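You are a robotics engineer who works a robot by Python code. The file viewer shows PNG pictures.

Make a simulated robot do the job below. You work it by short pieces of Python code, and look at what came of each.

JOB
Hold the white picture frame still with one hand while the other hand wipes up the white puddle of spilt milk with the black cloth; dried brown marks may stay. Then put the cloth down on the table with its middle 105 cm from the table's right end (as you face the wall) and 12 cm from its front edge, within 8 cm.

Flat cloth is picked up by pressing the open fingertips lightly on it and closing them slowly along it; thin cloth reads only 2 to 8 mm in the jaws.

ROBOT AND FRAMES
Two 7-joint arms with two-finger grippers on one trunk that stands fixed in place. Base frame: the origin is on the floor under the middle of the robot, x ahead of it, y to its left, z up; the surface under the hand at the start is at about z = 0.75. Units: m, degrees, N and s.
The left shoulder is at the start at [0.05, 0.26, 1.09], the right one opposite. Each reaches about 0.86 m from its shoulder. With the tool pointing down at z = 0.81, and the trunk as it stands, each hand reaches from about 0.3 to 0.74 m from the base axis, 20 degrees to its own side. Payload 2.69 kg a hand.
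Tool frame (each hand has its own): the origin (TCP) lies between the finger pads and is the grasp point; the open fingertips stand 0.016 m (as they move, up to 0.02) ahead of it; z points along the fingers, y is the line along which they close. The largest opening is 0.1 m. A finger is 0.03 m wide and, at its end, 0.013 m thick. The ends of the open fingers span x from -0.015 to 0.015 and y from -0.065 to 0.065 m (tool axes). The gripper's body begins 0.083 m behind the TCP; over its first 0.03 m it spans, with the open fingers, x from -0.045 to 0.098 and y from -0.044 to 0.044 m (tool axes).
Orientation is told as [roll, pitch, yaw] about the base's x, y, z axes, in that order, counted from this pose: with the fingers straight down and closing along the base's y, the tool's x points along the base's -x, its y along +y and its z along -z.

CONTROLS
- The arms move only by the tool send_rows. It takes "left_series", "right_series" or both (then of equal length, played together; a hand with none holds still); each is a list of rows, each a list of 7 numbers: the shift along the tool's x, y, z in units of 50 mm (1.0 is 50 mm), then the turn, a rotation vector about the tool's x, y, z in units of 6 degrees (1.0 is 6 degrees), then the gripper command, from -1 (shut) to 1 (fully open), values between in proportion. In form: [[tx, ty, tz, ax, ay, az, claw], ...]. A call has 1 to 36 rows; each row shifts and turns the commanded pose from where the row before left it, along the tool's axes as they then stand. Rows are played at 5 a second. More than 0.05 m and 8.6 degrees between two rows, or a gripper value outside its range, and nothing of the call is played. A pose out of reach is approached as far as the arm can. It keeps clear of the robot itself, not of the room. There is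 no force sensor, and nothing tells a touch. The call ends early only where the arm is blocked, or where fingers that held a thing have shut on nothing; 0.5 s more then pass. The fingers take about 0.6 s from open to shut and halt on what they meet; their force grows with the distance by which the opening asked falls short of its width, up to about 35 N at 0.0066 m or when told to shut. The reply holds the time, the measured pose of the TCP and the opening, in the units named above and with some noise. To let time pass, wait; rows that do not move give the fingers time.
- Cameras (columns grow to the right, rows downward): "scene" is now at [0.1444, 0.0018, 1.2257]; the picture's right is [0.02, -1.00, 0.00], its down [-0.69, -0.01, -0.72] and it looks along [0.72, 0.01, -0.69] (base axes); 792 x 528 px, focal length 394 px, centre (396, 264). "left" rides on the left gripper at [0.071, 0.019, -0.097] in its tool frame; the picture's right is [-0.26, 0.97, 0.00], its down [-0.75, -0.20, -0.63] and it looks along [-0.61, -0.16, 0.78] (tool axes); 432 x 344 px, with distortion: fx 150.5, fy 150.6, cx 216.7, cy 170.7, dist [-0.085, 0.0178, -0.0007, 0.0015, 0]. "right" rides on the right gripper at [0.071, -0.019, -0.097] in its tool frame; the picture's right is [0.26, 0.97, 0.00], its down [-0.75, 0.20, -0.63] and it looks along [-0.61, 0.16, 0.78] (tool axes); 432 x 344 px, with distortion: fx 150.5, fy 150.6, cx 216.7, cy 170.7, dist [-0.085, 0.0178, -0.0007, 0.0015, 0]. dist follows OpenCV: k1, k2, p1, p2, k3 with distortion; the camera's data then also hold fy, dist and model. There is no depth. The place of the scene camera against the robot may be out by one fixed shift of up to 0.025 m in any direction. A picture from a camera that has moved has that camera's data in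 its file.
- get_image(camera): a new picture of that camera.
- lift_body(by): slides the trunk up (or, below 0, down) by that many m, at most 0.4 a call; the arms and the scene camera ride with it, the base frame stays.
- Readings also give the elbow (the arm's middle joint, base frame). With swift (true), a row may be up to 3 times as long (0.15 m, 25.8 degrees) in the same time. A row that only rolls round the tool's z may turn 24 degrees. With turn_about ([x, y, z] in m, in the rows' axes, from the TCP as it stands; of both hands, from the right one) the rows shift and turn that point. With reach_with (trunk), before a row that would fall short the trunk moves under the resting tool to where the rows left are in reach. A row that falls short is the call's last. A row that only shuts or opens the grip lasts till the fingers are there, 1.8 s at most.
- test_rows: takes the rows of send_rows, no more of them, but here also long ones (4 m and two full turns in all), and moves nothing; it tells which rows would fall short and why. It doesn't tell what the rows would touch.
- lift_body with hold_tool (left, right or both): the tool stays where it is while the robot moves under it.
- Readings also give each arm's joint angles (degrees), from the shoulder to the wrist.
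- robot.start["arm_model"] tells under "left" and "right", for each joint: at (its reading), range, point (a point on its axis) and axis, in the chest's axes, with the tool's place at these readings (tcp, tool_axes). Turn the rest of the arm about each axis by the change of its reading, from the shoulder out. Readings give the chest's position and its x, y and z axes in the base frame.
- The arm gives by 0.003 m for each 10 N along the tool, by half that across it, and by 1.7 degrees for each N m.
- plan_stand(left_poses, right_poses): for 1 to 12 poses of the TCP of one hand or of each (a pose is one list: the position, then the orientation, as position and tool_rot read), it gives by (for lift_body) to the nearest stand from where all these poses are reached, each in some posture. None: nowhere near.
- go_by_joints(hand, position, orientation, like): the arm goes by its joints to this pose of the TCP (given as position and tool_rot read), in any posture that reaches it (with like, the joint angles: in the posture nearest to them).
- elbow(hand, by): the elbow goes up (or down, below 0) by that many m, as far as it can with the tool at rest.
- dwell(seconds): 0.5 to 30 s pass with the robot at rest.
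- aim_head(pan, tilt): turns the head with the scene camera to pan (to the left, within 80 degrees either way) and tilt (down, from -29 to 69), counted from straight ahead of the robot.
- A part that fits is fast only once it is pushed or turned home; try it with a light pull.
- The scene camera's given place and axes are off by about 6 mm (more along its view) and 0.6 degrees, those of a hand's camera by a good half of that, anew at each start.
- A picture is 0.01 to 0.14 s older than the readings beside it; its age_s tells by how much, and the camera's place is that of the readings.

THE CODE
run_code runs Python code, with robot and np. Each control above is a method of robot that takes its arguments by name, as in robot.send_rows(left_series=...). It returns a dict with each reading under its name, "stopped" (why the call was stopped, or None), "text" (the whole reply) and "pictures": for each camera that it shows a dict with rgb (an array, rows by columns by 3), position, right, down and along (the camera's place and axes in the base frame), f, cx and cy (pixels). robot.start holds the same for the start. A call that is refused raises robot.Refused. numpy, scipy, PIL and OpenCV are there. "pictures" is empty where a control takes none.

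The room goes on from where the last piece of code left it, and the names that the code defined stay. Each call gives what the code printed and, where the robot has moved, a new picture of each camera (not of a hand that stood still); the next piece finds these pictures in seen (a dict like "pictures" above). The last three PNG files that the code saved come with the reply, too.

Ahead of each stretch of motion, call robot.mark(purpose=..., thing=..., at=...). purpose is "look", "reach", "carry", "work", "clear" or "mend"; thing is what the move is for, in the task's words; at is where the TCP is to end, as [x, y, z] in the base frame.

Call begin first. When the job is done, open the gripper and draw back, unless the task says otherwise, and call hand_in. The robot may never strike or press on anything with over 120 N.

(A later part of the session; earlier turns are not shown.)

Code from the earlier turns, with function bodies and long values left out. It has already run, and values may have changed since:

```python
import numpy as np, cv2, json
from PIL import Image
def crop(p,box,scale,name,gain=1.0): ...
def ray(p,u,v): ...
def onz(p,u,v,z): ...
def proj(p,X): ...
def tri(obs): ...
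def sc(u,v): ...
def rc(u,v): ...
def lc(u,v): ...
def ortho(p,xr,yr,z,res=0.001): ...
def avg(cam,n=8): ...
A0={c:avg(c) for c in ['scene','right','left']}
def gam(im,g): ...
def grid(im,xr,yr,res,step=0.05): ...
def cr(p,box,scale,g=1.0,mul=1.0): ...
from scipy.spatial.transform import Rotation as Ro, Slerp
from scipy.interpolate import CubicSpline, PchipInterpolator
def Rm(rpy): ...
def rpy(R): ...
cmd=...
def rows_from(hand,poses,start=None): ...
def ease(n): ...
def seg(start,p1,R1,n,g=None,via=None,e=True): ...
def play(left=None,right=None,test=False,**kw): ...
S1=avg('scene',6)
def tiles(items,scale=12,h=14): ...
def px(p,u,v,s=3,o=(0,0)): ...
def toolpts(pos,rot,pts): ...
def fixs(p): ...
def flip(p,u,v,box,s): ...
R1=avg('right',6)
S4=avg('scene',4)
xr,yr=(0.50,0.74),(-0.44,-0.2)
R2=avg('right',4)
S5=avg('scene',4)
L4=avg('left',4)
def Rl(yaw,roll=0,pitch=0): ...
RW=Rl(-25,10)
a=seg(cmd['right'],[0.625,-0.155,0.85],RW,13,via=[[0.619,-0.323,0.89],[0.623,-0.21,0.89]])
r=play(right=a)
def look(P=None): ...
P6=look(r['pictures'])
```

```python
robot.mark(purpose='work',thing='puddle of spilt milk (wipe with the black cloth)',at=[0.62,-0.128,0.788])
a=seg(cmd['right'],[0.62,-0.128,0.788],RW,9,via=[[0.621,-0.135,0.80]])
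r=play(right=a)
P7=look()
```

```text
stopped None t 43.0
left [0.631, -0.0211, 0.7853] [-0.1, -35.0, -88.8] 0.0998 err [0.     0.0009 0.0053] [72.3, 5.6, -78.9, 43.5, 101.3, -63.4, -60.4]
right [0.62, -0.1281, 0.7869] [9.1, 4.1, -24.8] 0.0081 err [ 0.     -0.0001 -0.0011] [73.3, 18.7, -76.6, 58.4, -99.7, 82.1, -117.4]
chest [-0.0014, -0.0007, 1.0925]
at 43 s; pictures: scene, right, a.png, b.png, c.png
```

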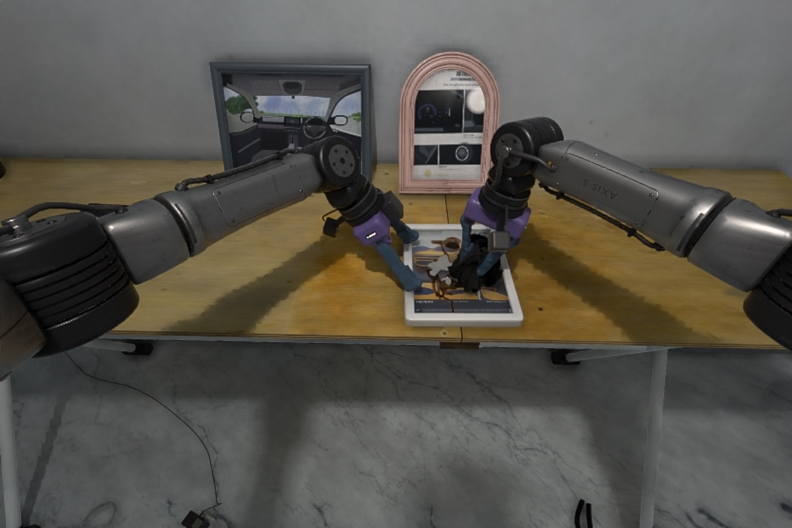

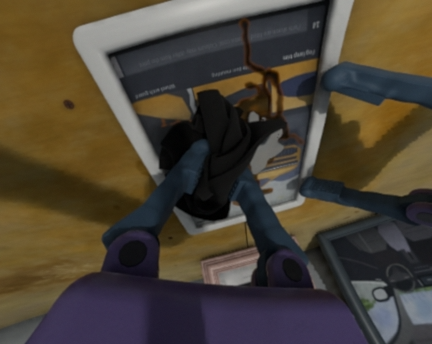

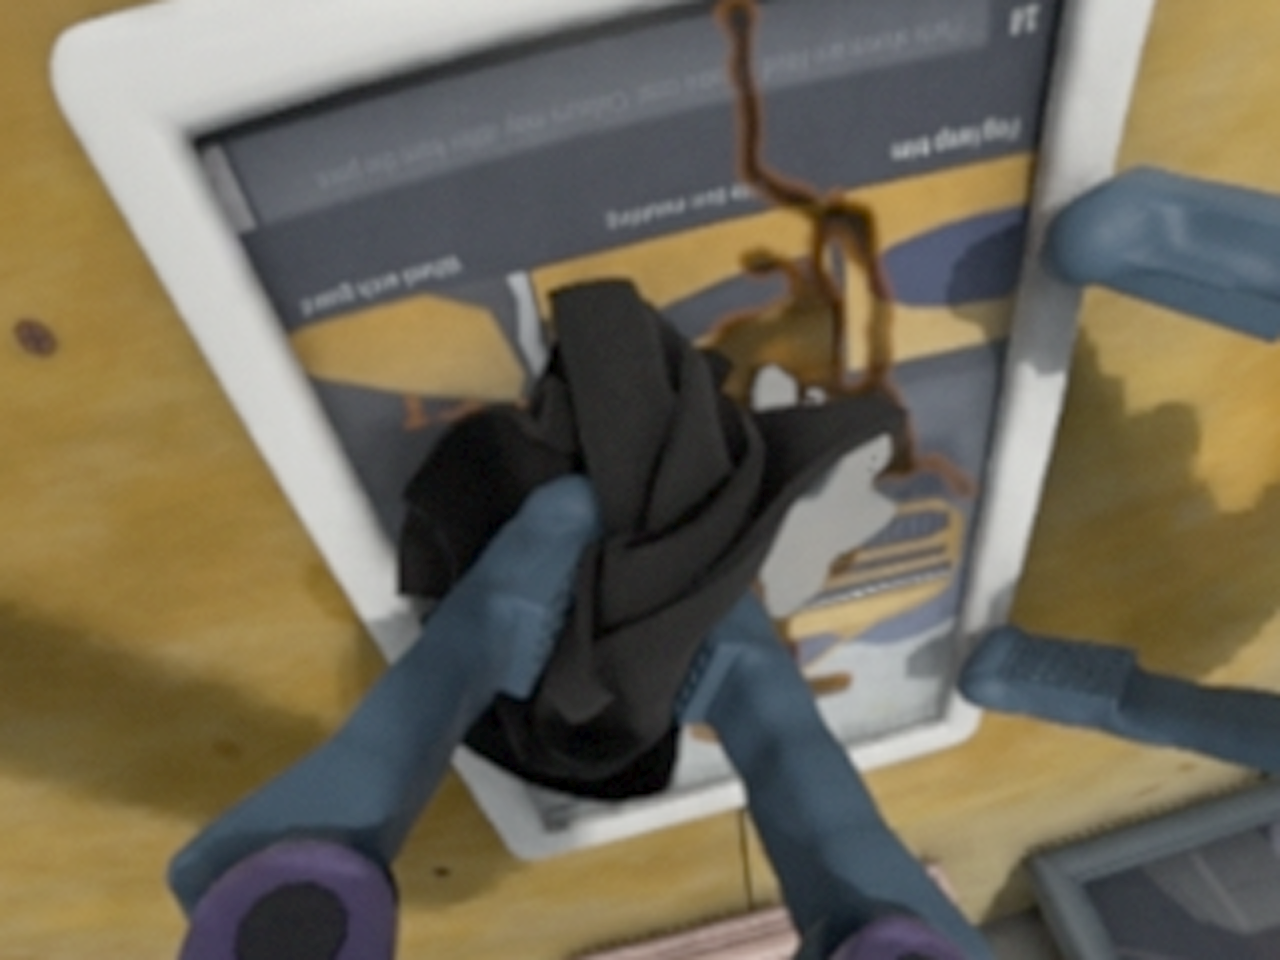

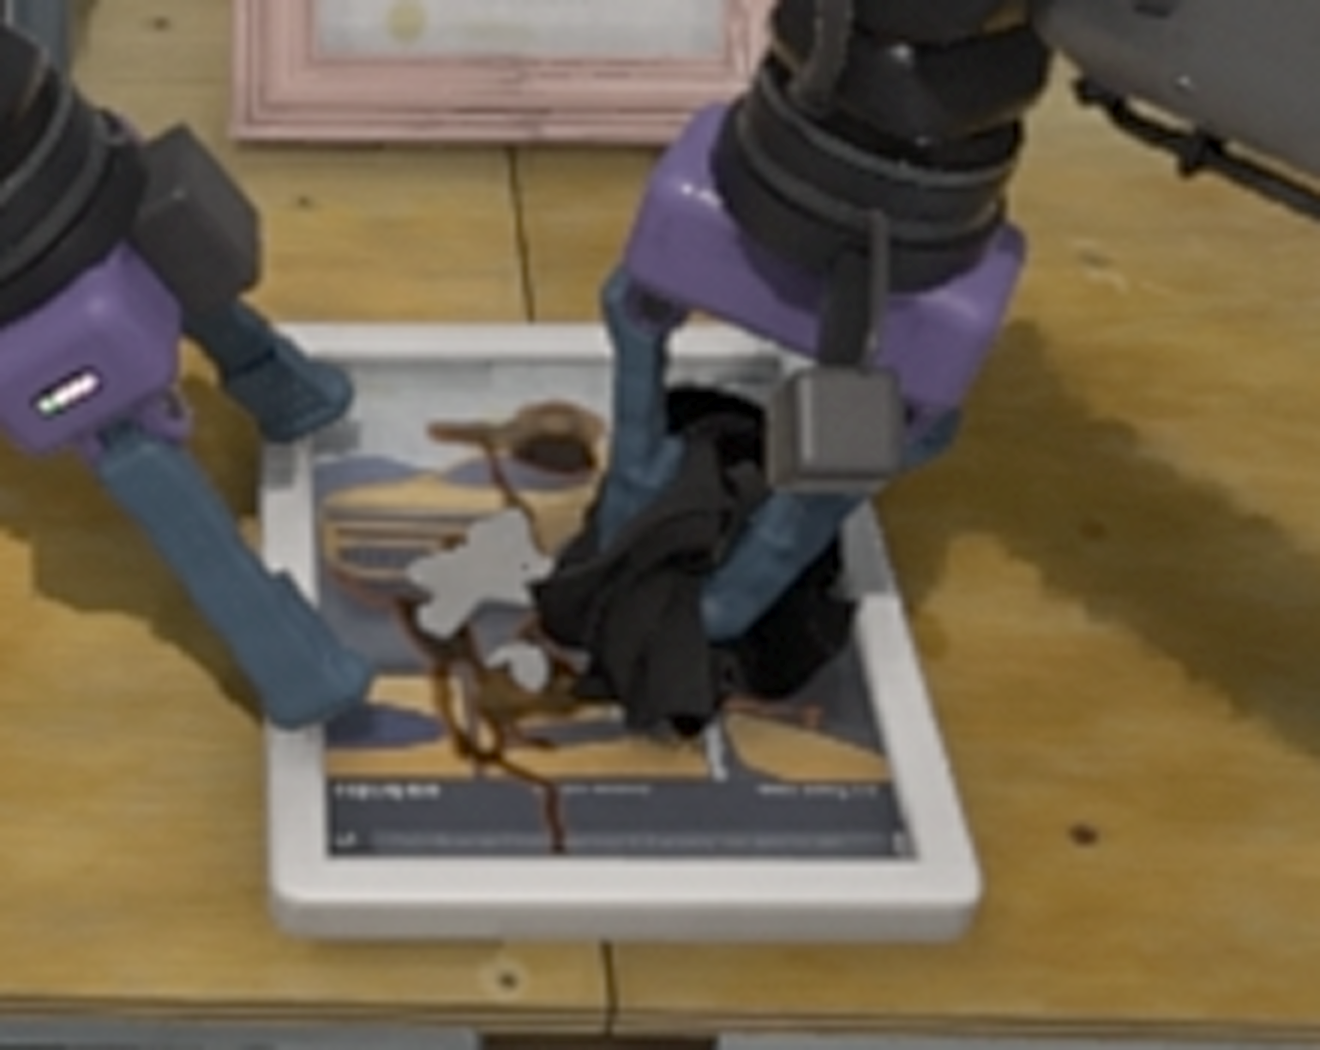

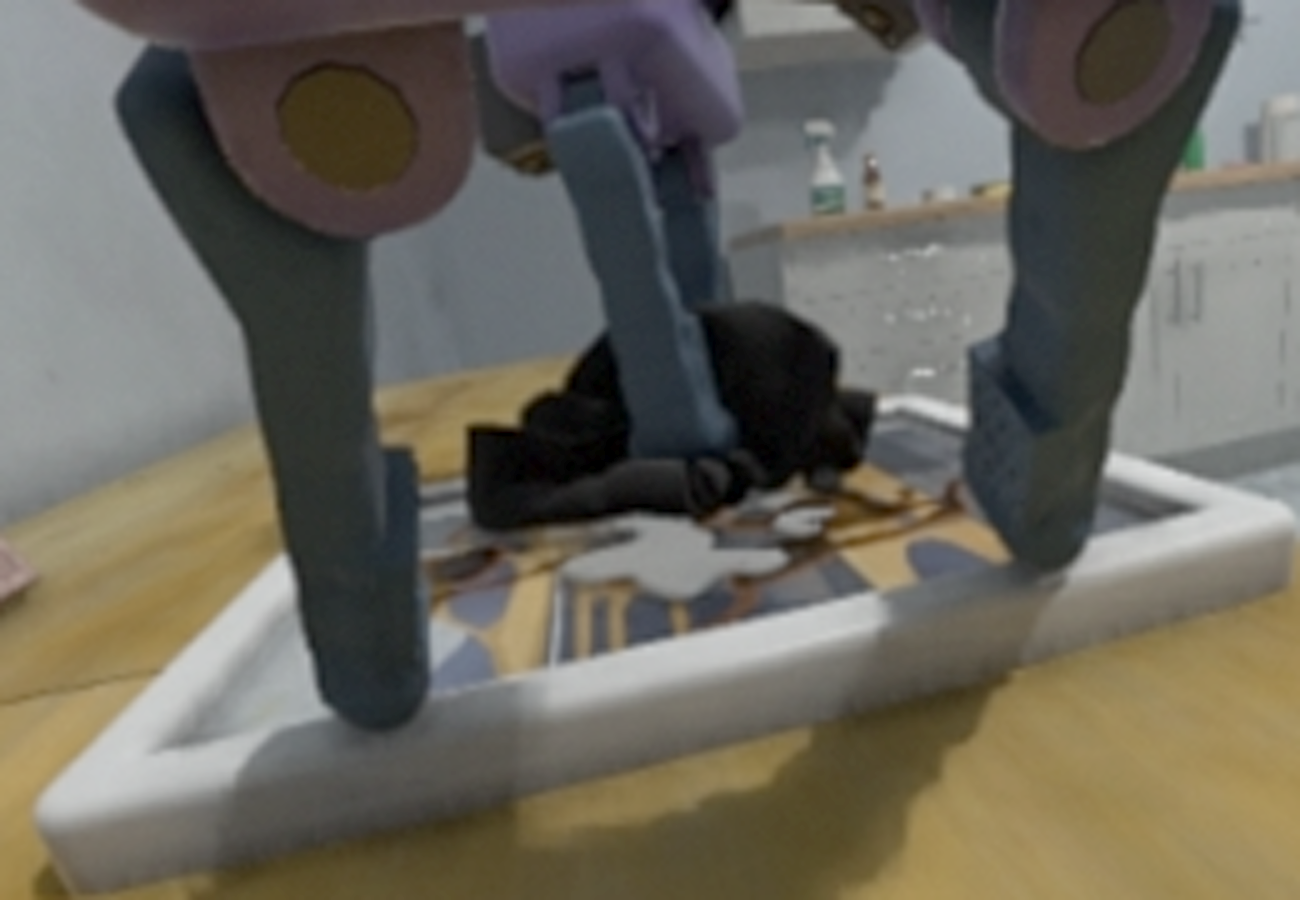

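```python
def spline(start,pts,R1,n):
    P=np.array([start[0]]+pts,float); d=np.r_[0,np.cumsum(np.linalg.norm(np.diff(P,axis=0),axis=1))]; d/=d[-1]
    cs=CubicSpline(d,P[:,:2],bc_type='natural'); cz=PchipInterpolator(d,P[:,2]); sl=Slerp([0,1],Ro.from_matrix([start[1],R1]))
    return [[np.r_[cs(t),cz(t)],sl(t).as_matrix(),start[2]] for t in np.arange(1,n+1)/n]
robot.mark(purpose='work',thing='puddle of spilt milk (wipe with the black cloth)',at=[0.632,-0.135,0.786])
a=spline(cmd['right'],[[0.604,-0.105,0.786],[0.607,-0.079,0.786],[0.628,-0.070,0.786],[0.648,-0.082,0.786],[0.65,-0.11,0.786],[0.632,-0.135,0.786]],RW,28)
r=play(right=a)
P8=look()
```

```text
stopped None t 49.2
left [0.631, -0.0211, 0.7853] [-0.1, -35.0, -88.8] 0.0998 err [0.     0.0009 0.0053] [72.3, 5.6, -78.9, 43.5, 101.3, -63.5, -60.4]
right [0.631, -0.1355, 0.7871] [9.1, 4.0, -24.8] 0.0081 err [-0.001  -0.0005  0.0011] [73.9, 17.4, -76.9, 53.9, -99.0, 81.6, -120.5]
chest [-0.0014, -0.0007, 1.0925]
at 49 s; pictures: scene, right, a.png, b.png, c.png
```

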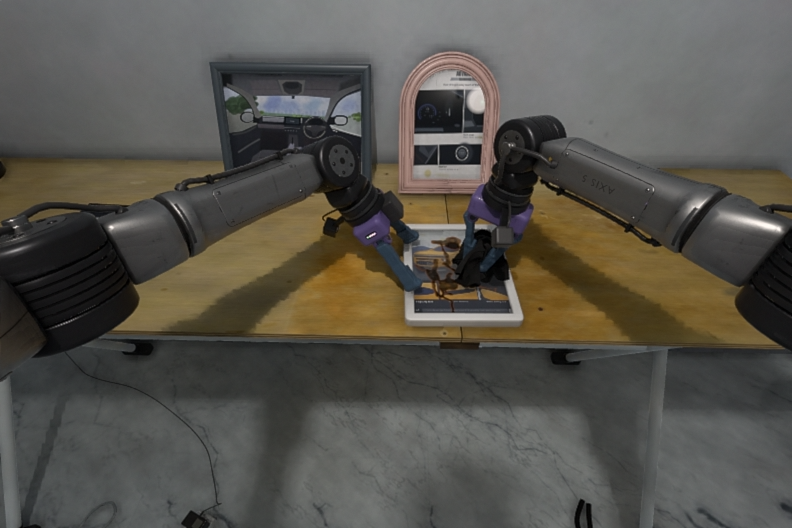

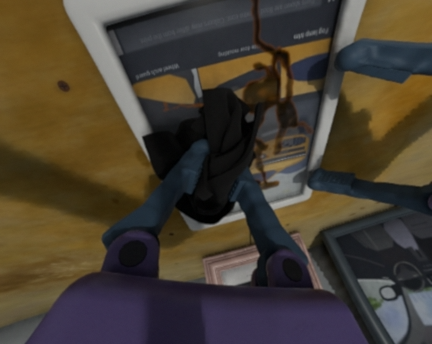

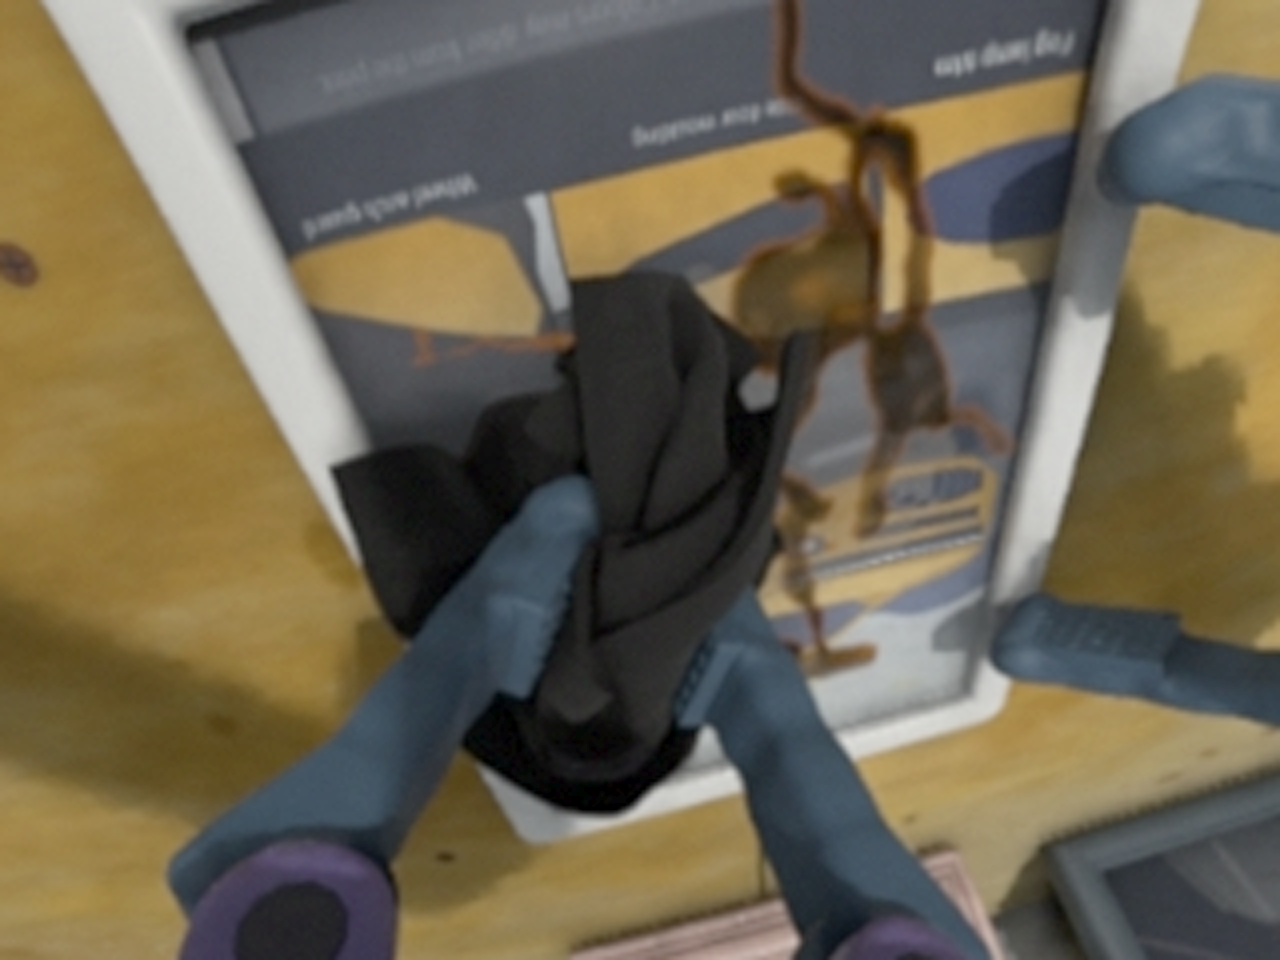

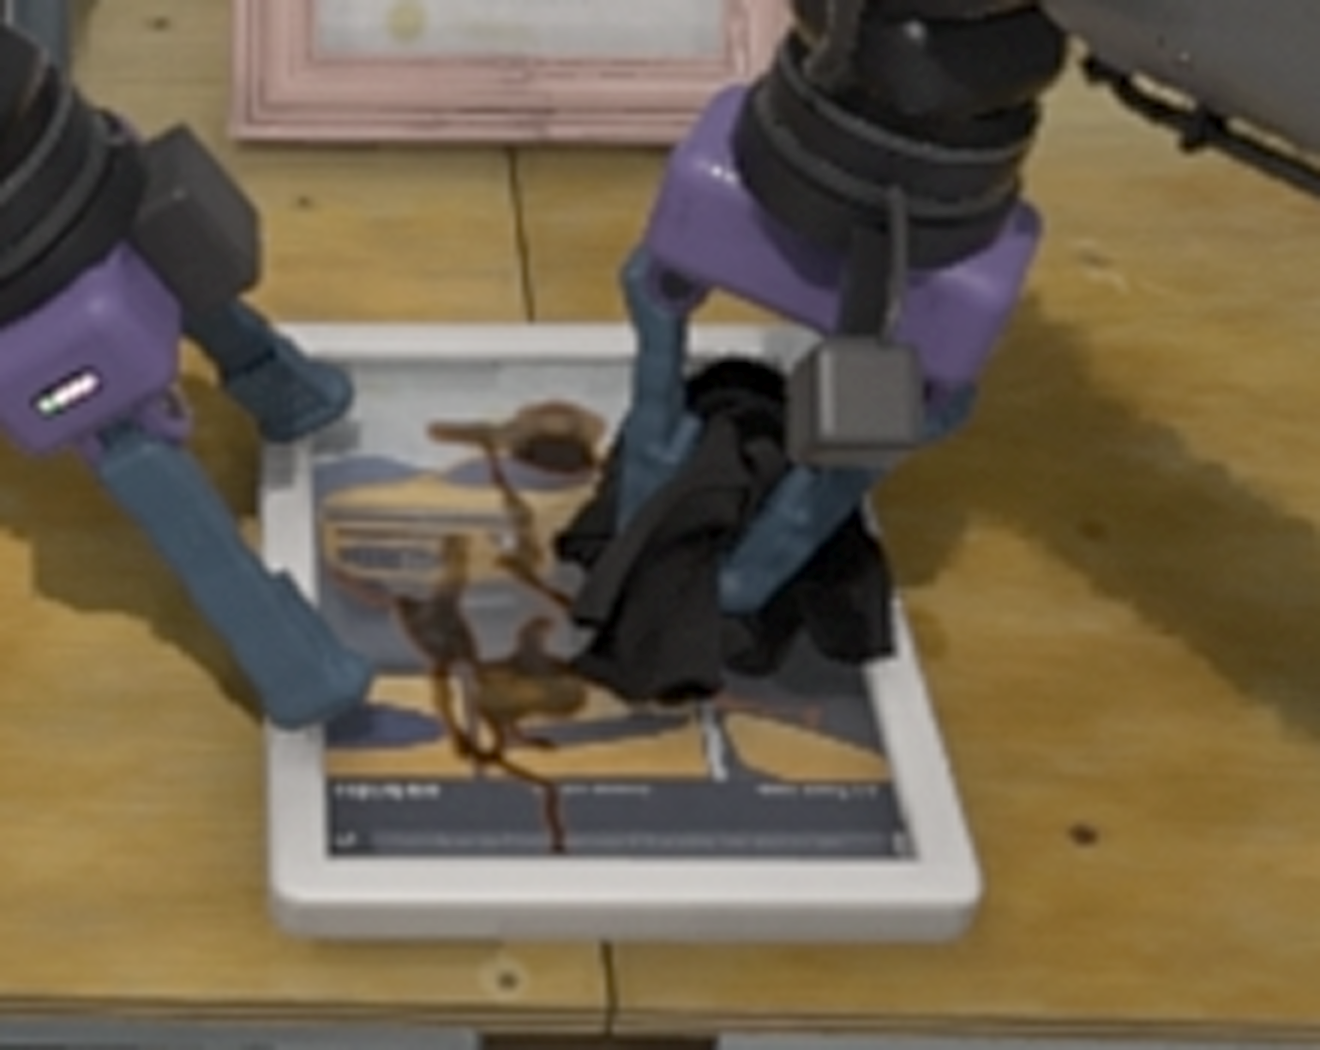

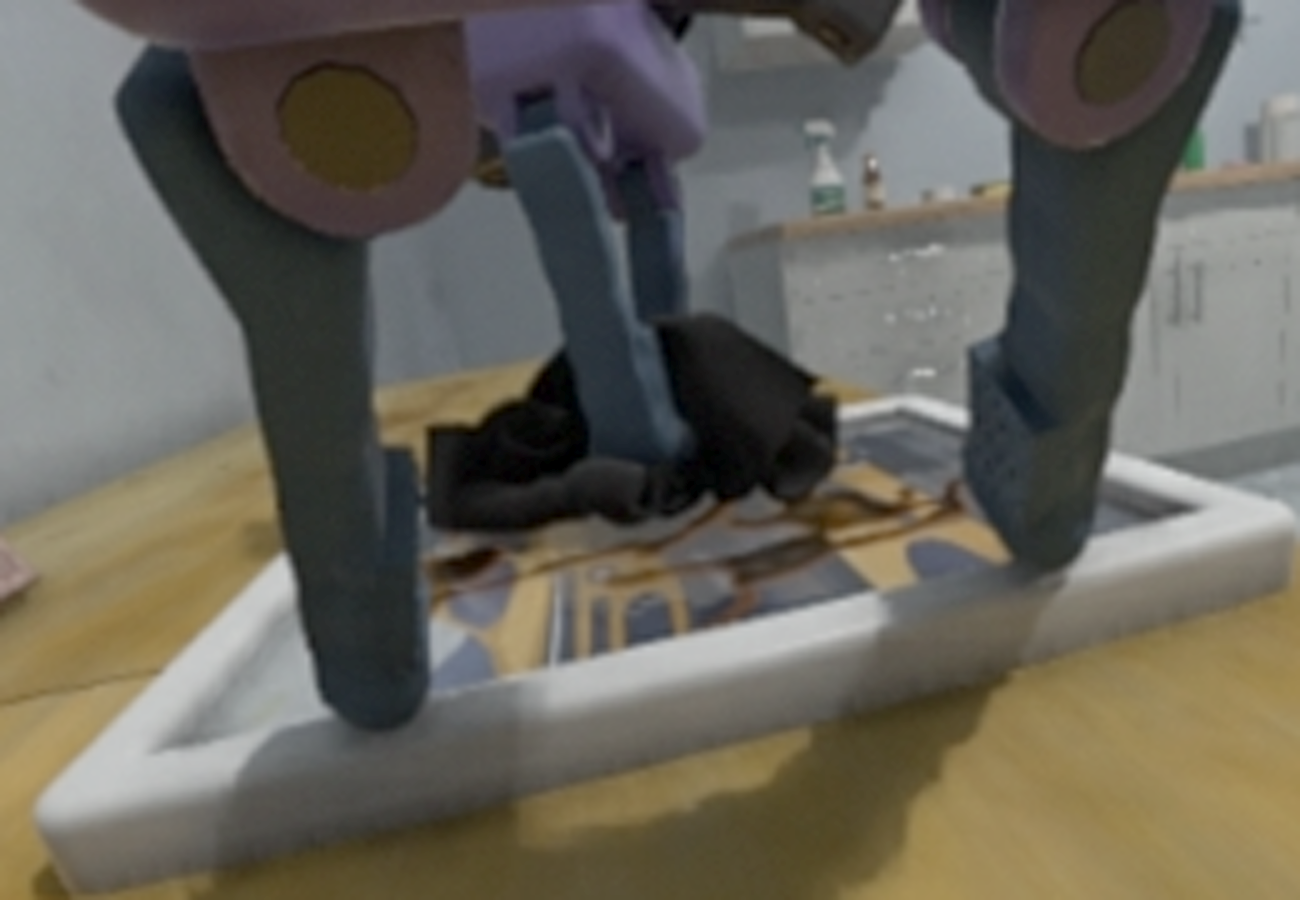

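```python
S9=avg('scene',4); R9=avg('right',3)
xr,yr=(0.50,0.76),(-0.20,0.0)
res=0.0004
def topv(p): return ortho(p,xr,yr,0.761,res)
o0=topv(fixs(S1))
def align(o):
    g0=cv2.cvtColor(o0,cv2.COLOR_RGB2GRAY).astype(np.float32); g1=cv2.cvtColor(o,cv2.COLOR_RGB2GRAY).astype(np.float32)
    m=np.zeros(g0.shape,np.uint8); m[440:,:]=1; m[:170,100:250]=1
    W=np.eye(2,3,dtype=np.float32); _,W=cv2.findTransformECC(g0,g1,W,cv2.MOTION_AFFINE,(3,100,1e-6),m,5)
    o=cv2.warpAffine(o,W,g0.shape[::-1],flags=cv2.INTER_CUBIC+cv2.WARP_INVERSE_MAP)
    k=o0[570:,:].reshape(-1,3)[:15000].mean(0)/o[570:,:].reshape(-1,3)[:15000].mean(0)
    return np.clip(o*k,0,255).astype(np.uint8)
def compare(p,name):
    o1=align(topv(fixs(p)))
    d=np.clip(128+4*(o1.astype(float)-o0)[...,2],0,255).astype(np.uint8)
    Image.fromarray(np.hstack([gam(o0,1.2),gam(o1,1.2),grid(np.dstack([d]*3),xr,yr,res)])).save(name); return o1
o9=compare(S9,'a.png')
Image.fromarray(np.hstack([grid(gam(topv(q),1.4),xr,yr,res) for q in (P6['right'],P7['right'],R9)])).save('b.png')
```

```text
at 49 s; pictures: a.png, b.png
```

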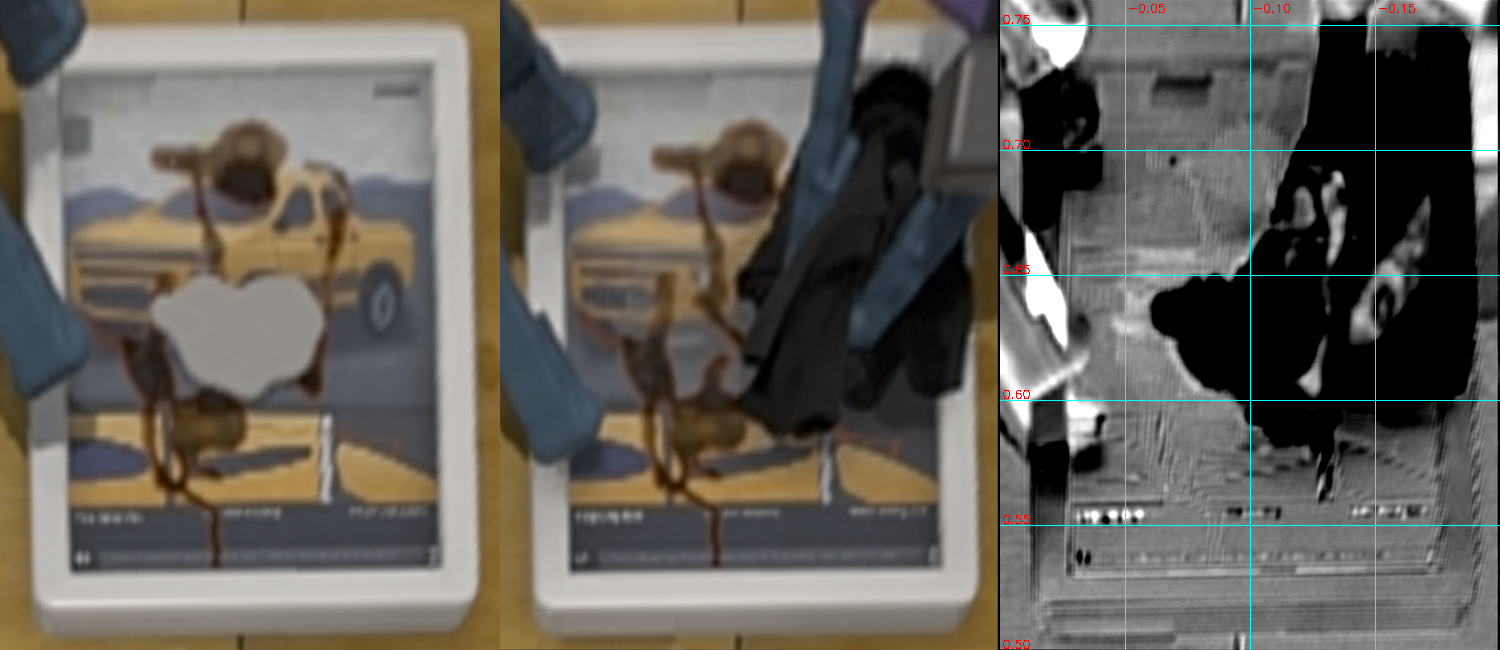

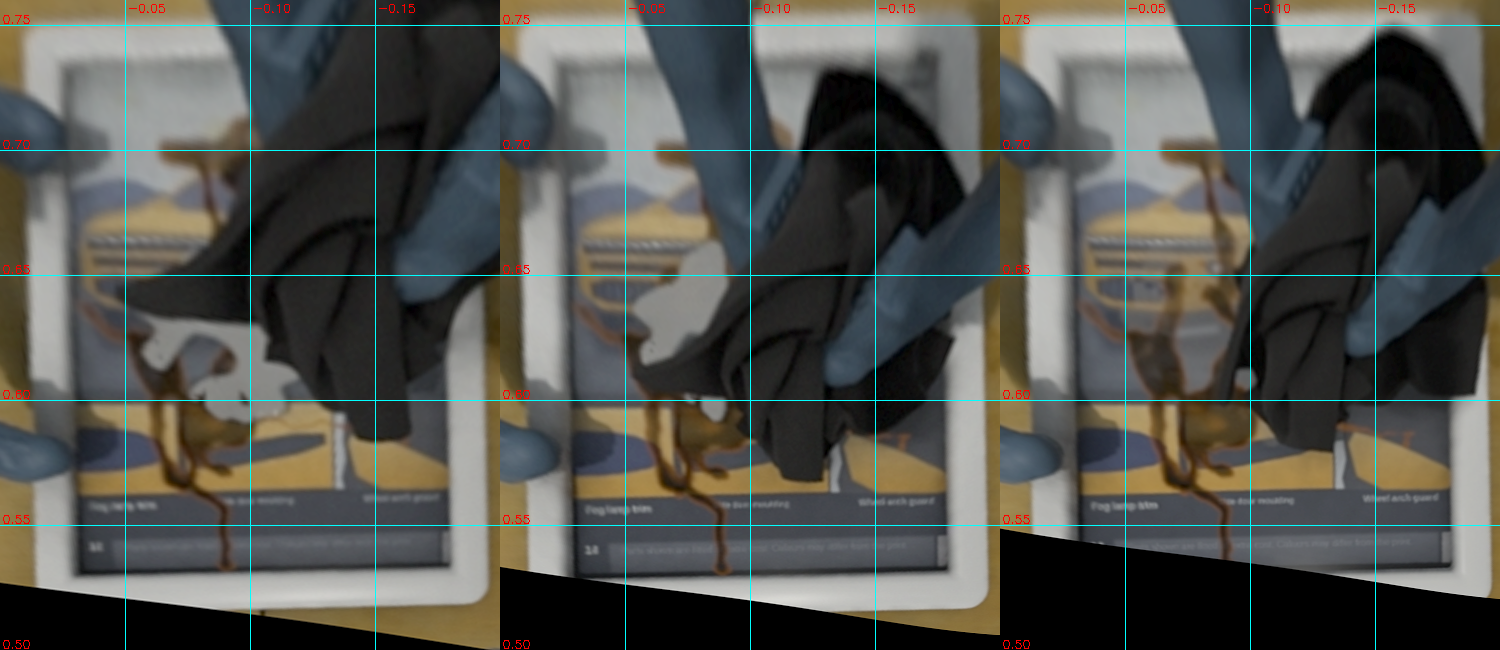

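```python
robot.mark(purpose='work',thing='puddle of spilt milk (wipe with the black cloth)',at=[0.665,-0.13,0.783])
a=spline(cmd['right'],[[0.612,-0.122,0.7835],[0.606,-0.095,0.783],[0.617,-0.069,0.783],[0.638,-0.063,0.783],[0.655,-0.08,0.783],[0.660,-0.105,0.783],[0.665,-0.13,0.783]],RW,28)
r=play(right=a)
P9=look()
o10=compare(P9['scene'],'c.png')
```

```text
stopped None t 55.2
left [0.631, -0.0212, 0.7853] [-0.1, -35.0, -88.8] 0.0998 err [0.     0.0008 0.0053] [72.2, 5.6, -78.8, 43.4, 101.3, -63.5, -60.5]
right [0.6654, -0.131, 0.7843] [9.3, 4.1, -24.7] 0.0081 err [ 0.0004 -0.001   0.0013] [76.1, 8.7, -76.8, 35.7, -97.7, 80.6, -129.9]
chest [-0.0015, -0.0006, 1.0925]
at 55 s; pictures: scene, right, a.png, b.png, c.png
```

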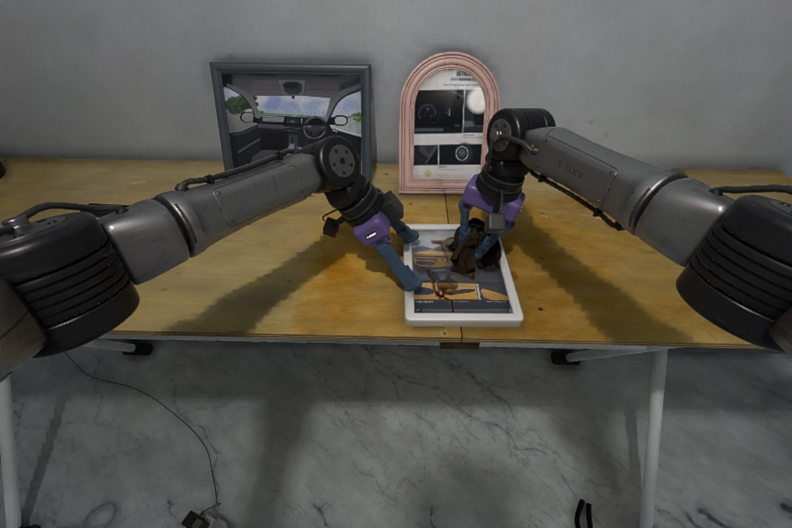

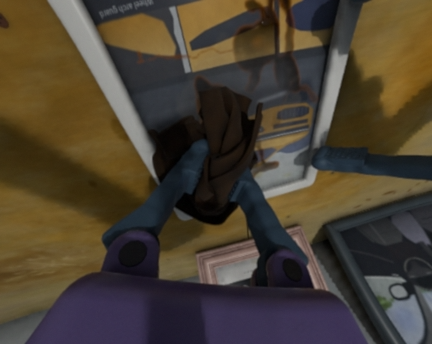

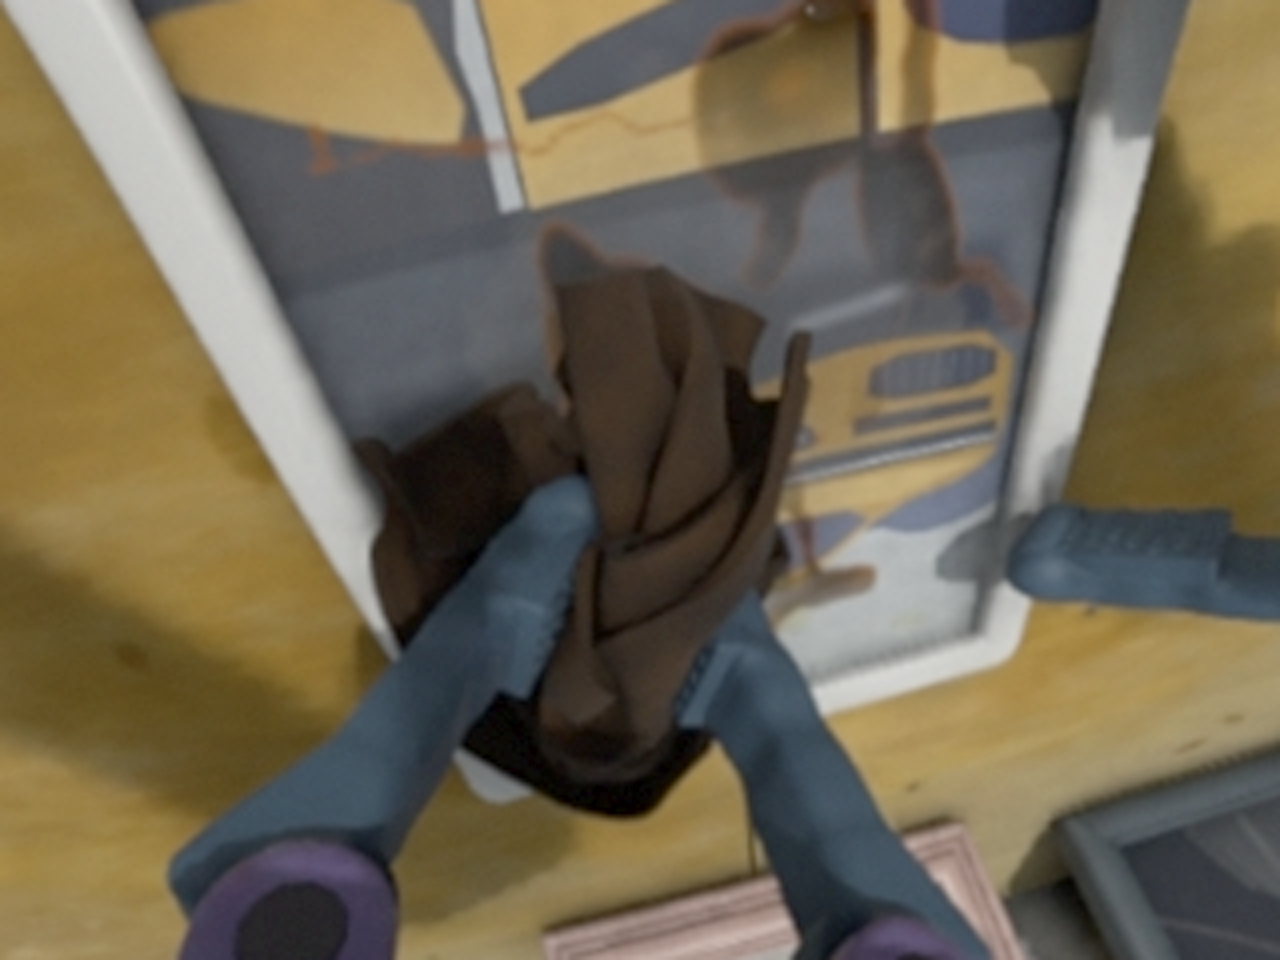

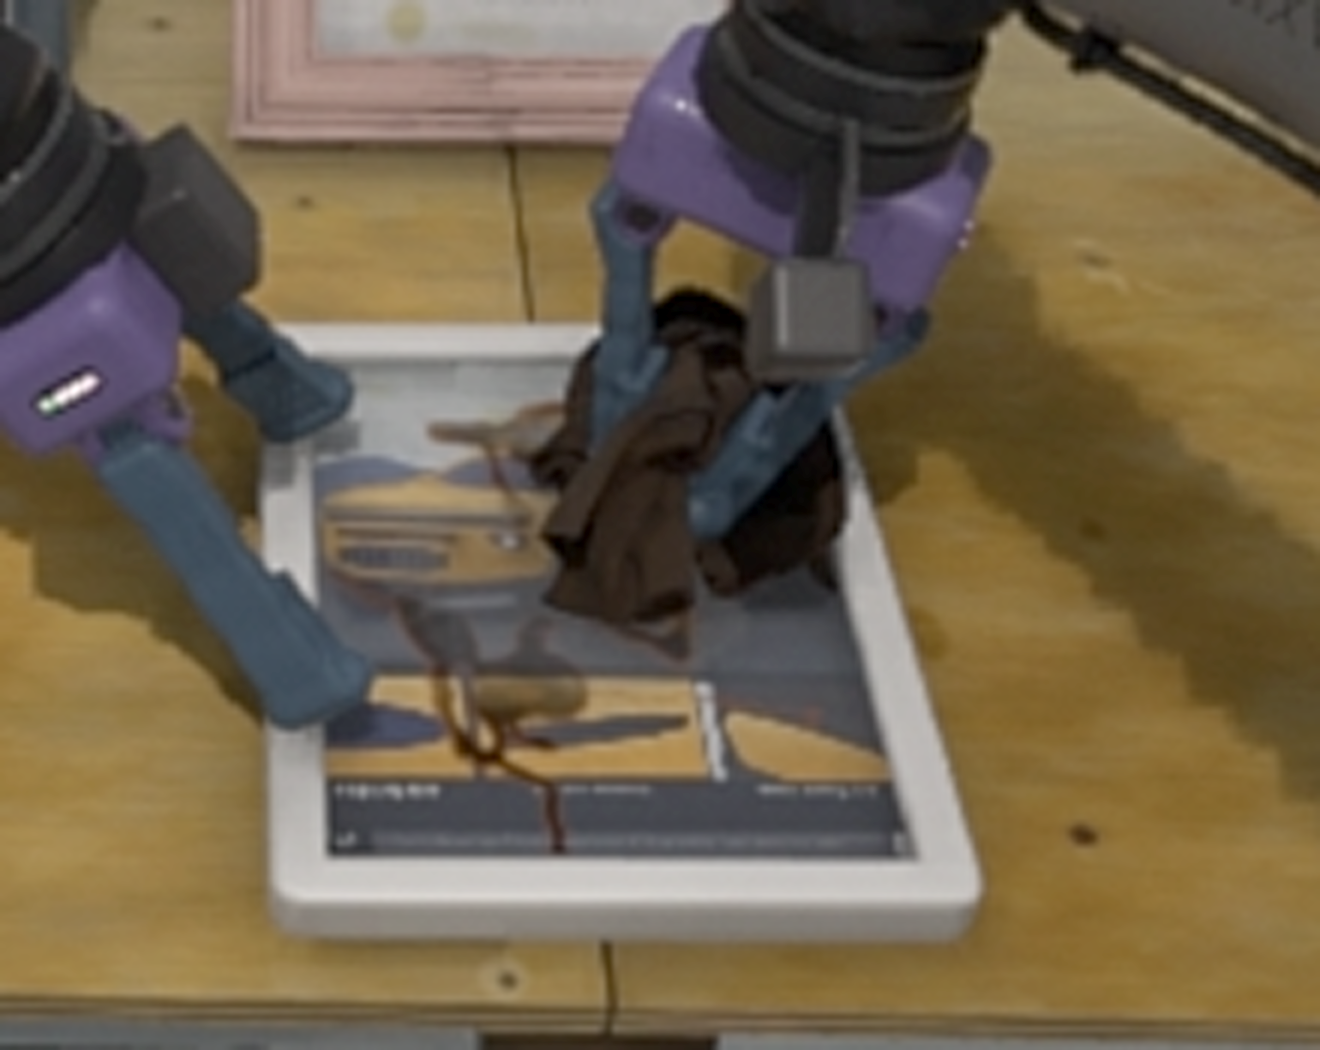

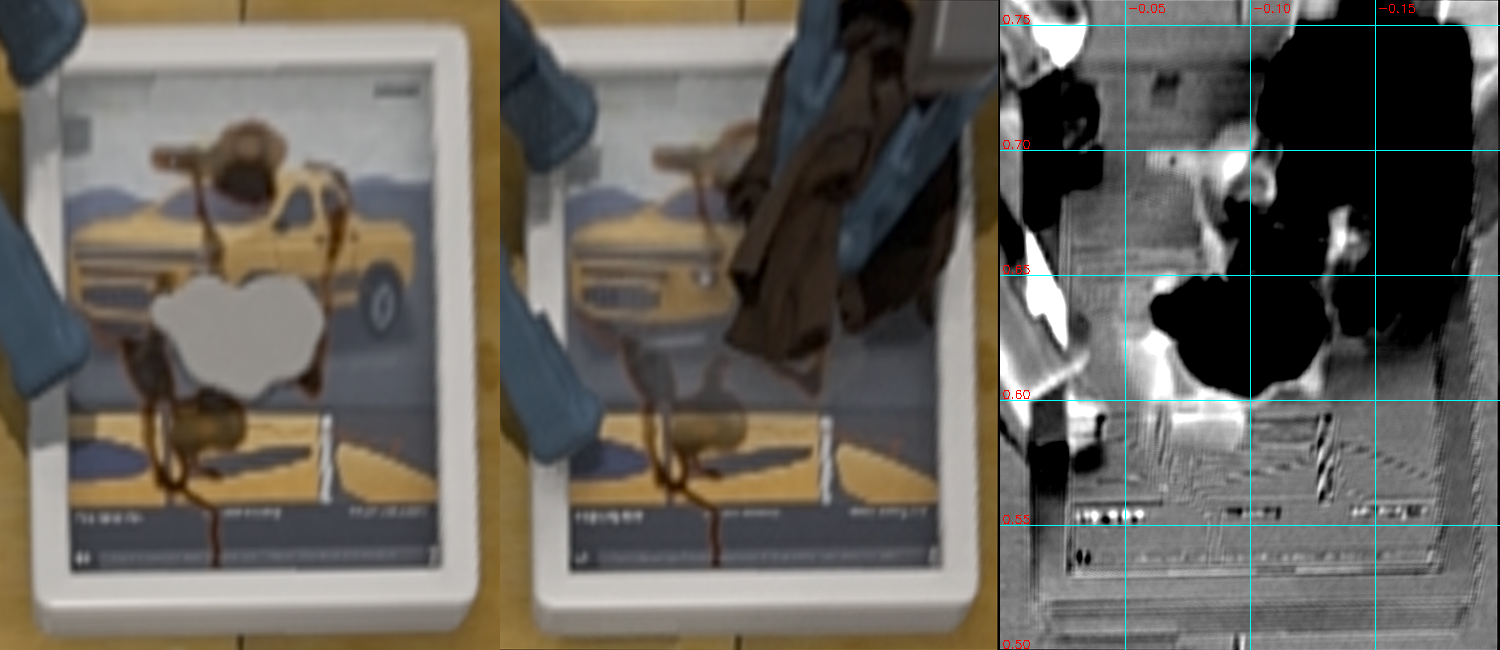

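```python
robot.mark(purpose='carry',thing='black cloth',at=[0.612,0.157,0.785])
a=seg(cmd['right'],[0.655,-0.122,0.885],Rl(-27,14),8,via=[[0.665,-0.13,0.84]])
r=play(right=a)
P10=look({'scene':avg('scene',3)})
o11=compare(P10['scene'],'b.png')
```

```text
stopped None t 57.2
left [0.631, -0.0212, 0.7853] [-0.1, -35.0, -88.8] 0.0998 err [0.     0.0008 0.0053] [72.2, 5.6, -78.8, 43.5, 101.2, -63.5, -60.4]
right [0.6539, -0.1224, 0.8855] [12.4, 6.2, -26.3] 0.0081 err [-0.0011 -0.0004  0.0005] [82.7, 13.8, -73.4, 46.9, -93.5, 88.6, -121.3]
chest [-0.0013, -0.0006, 1.0925]
at 58 s; pictures: scene, right, a.png, c.png, b.png
```

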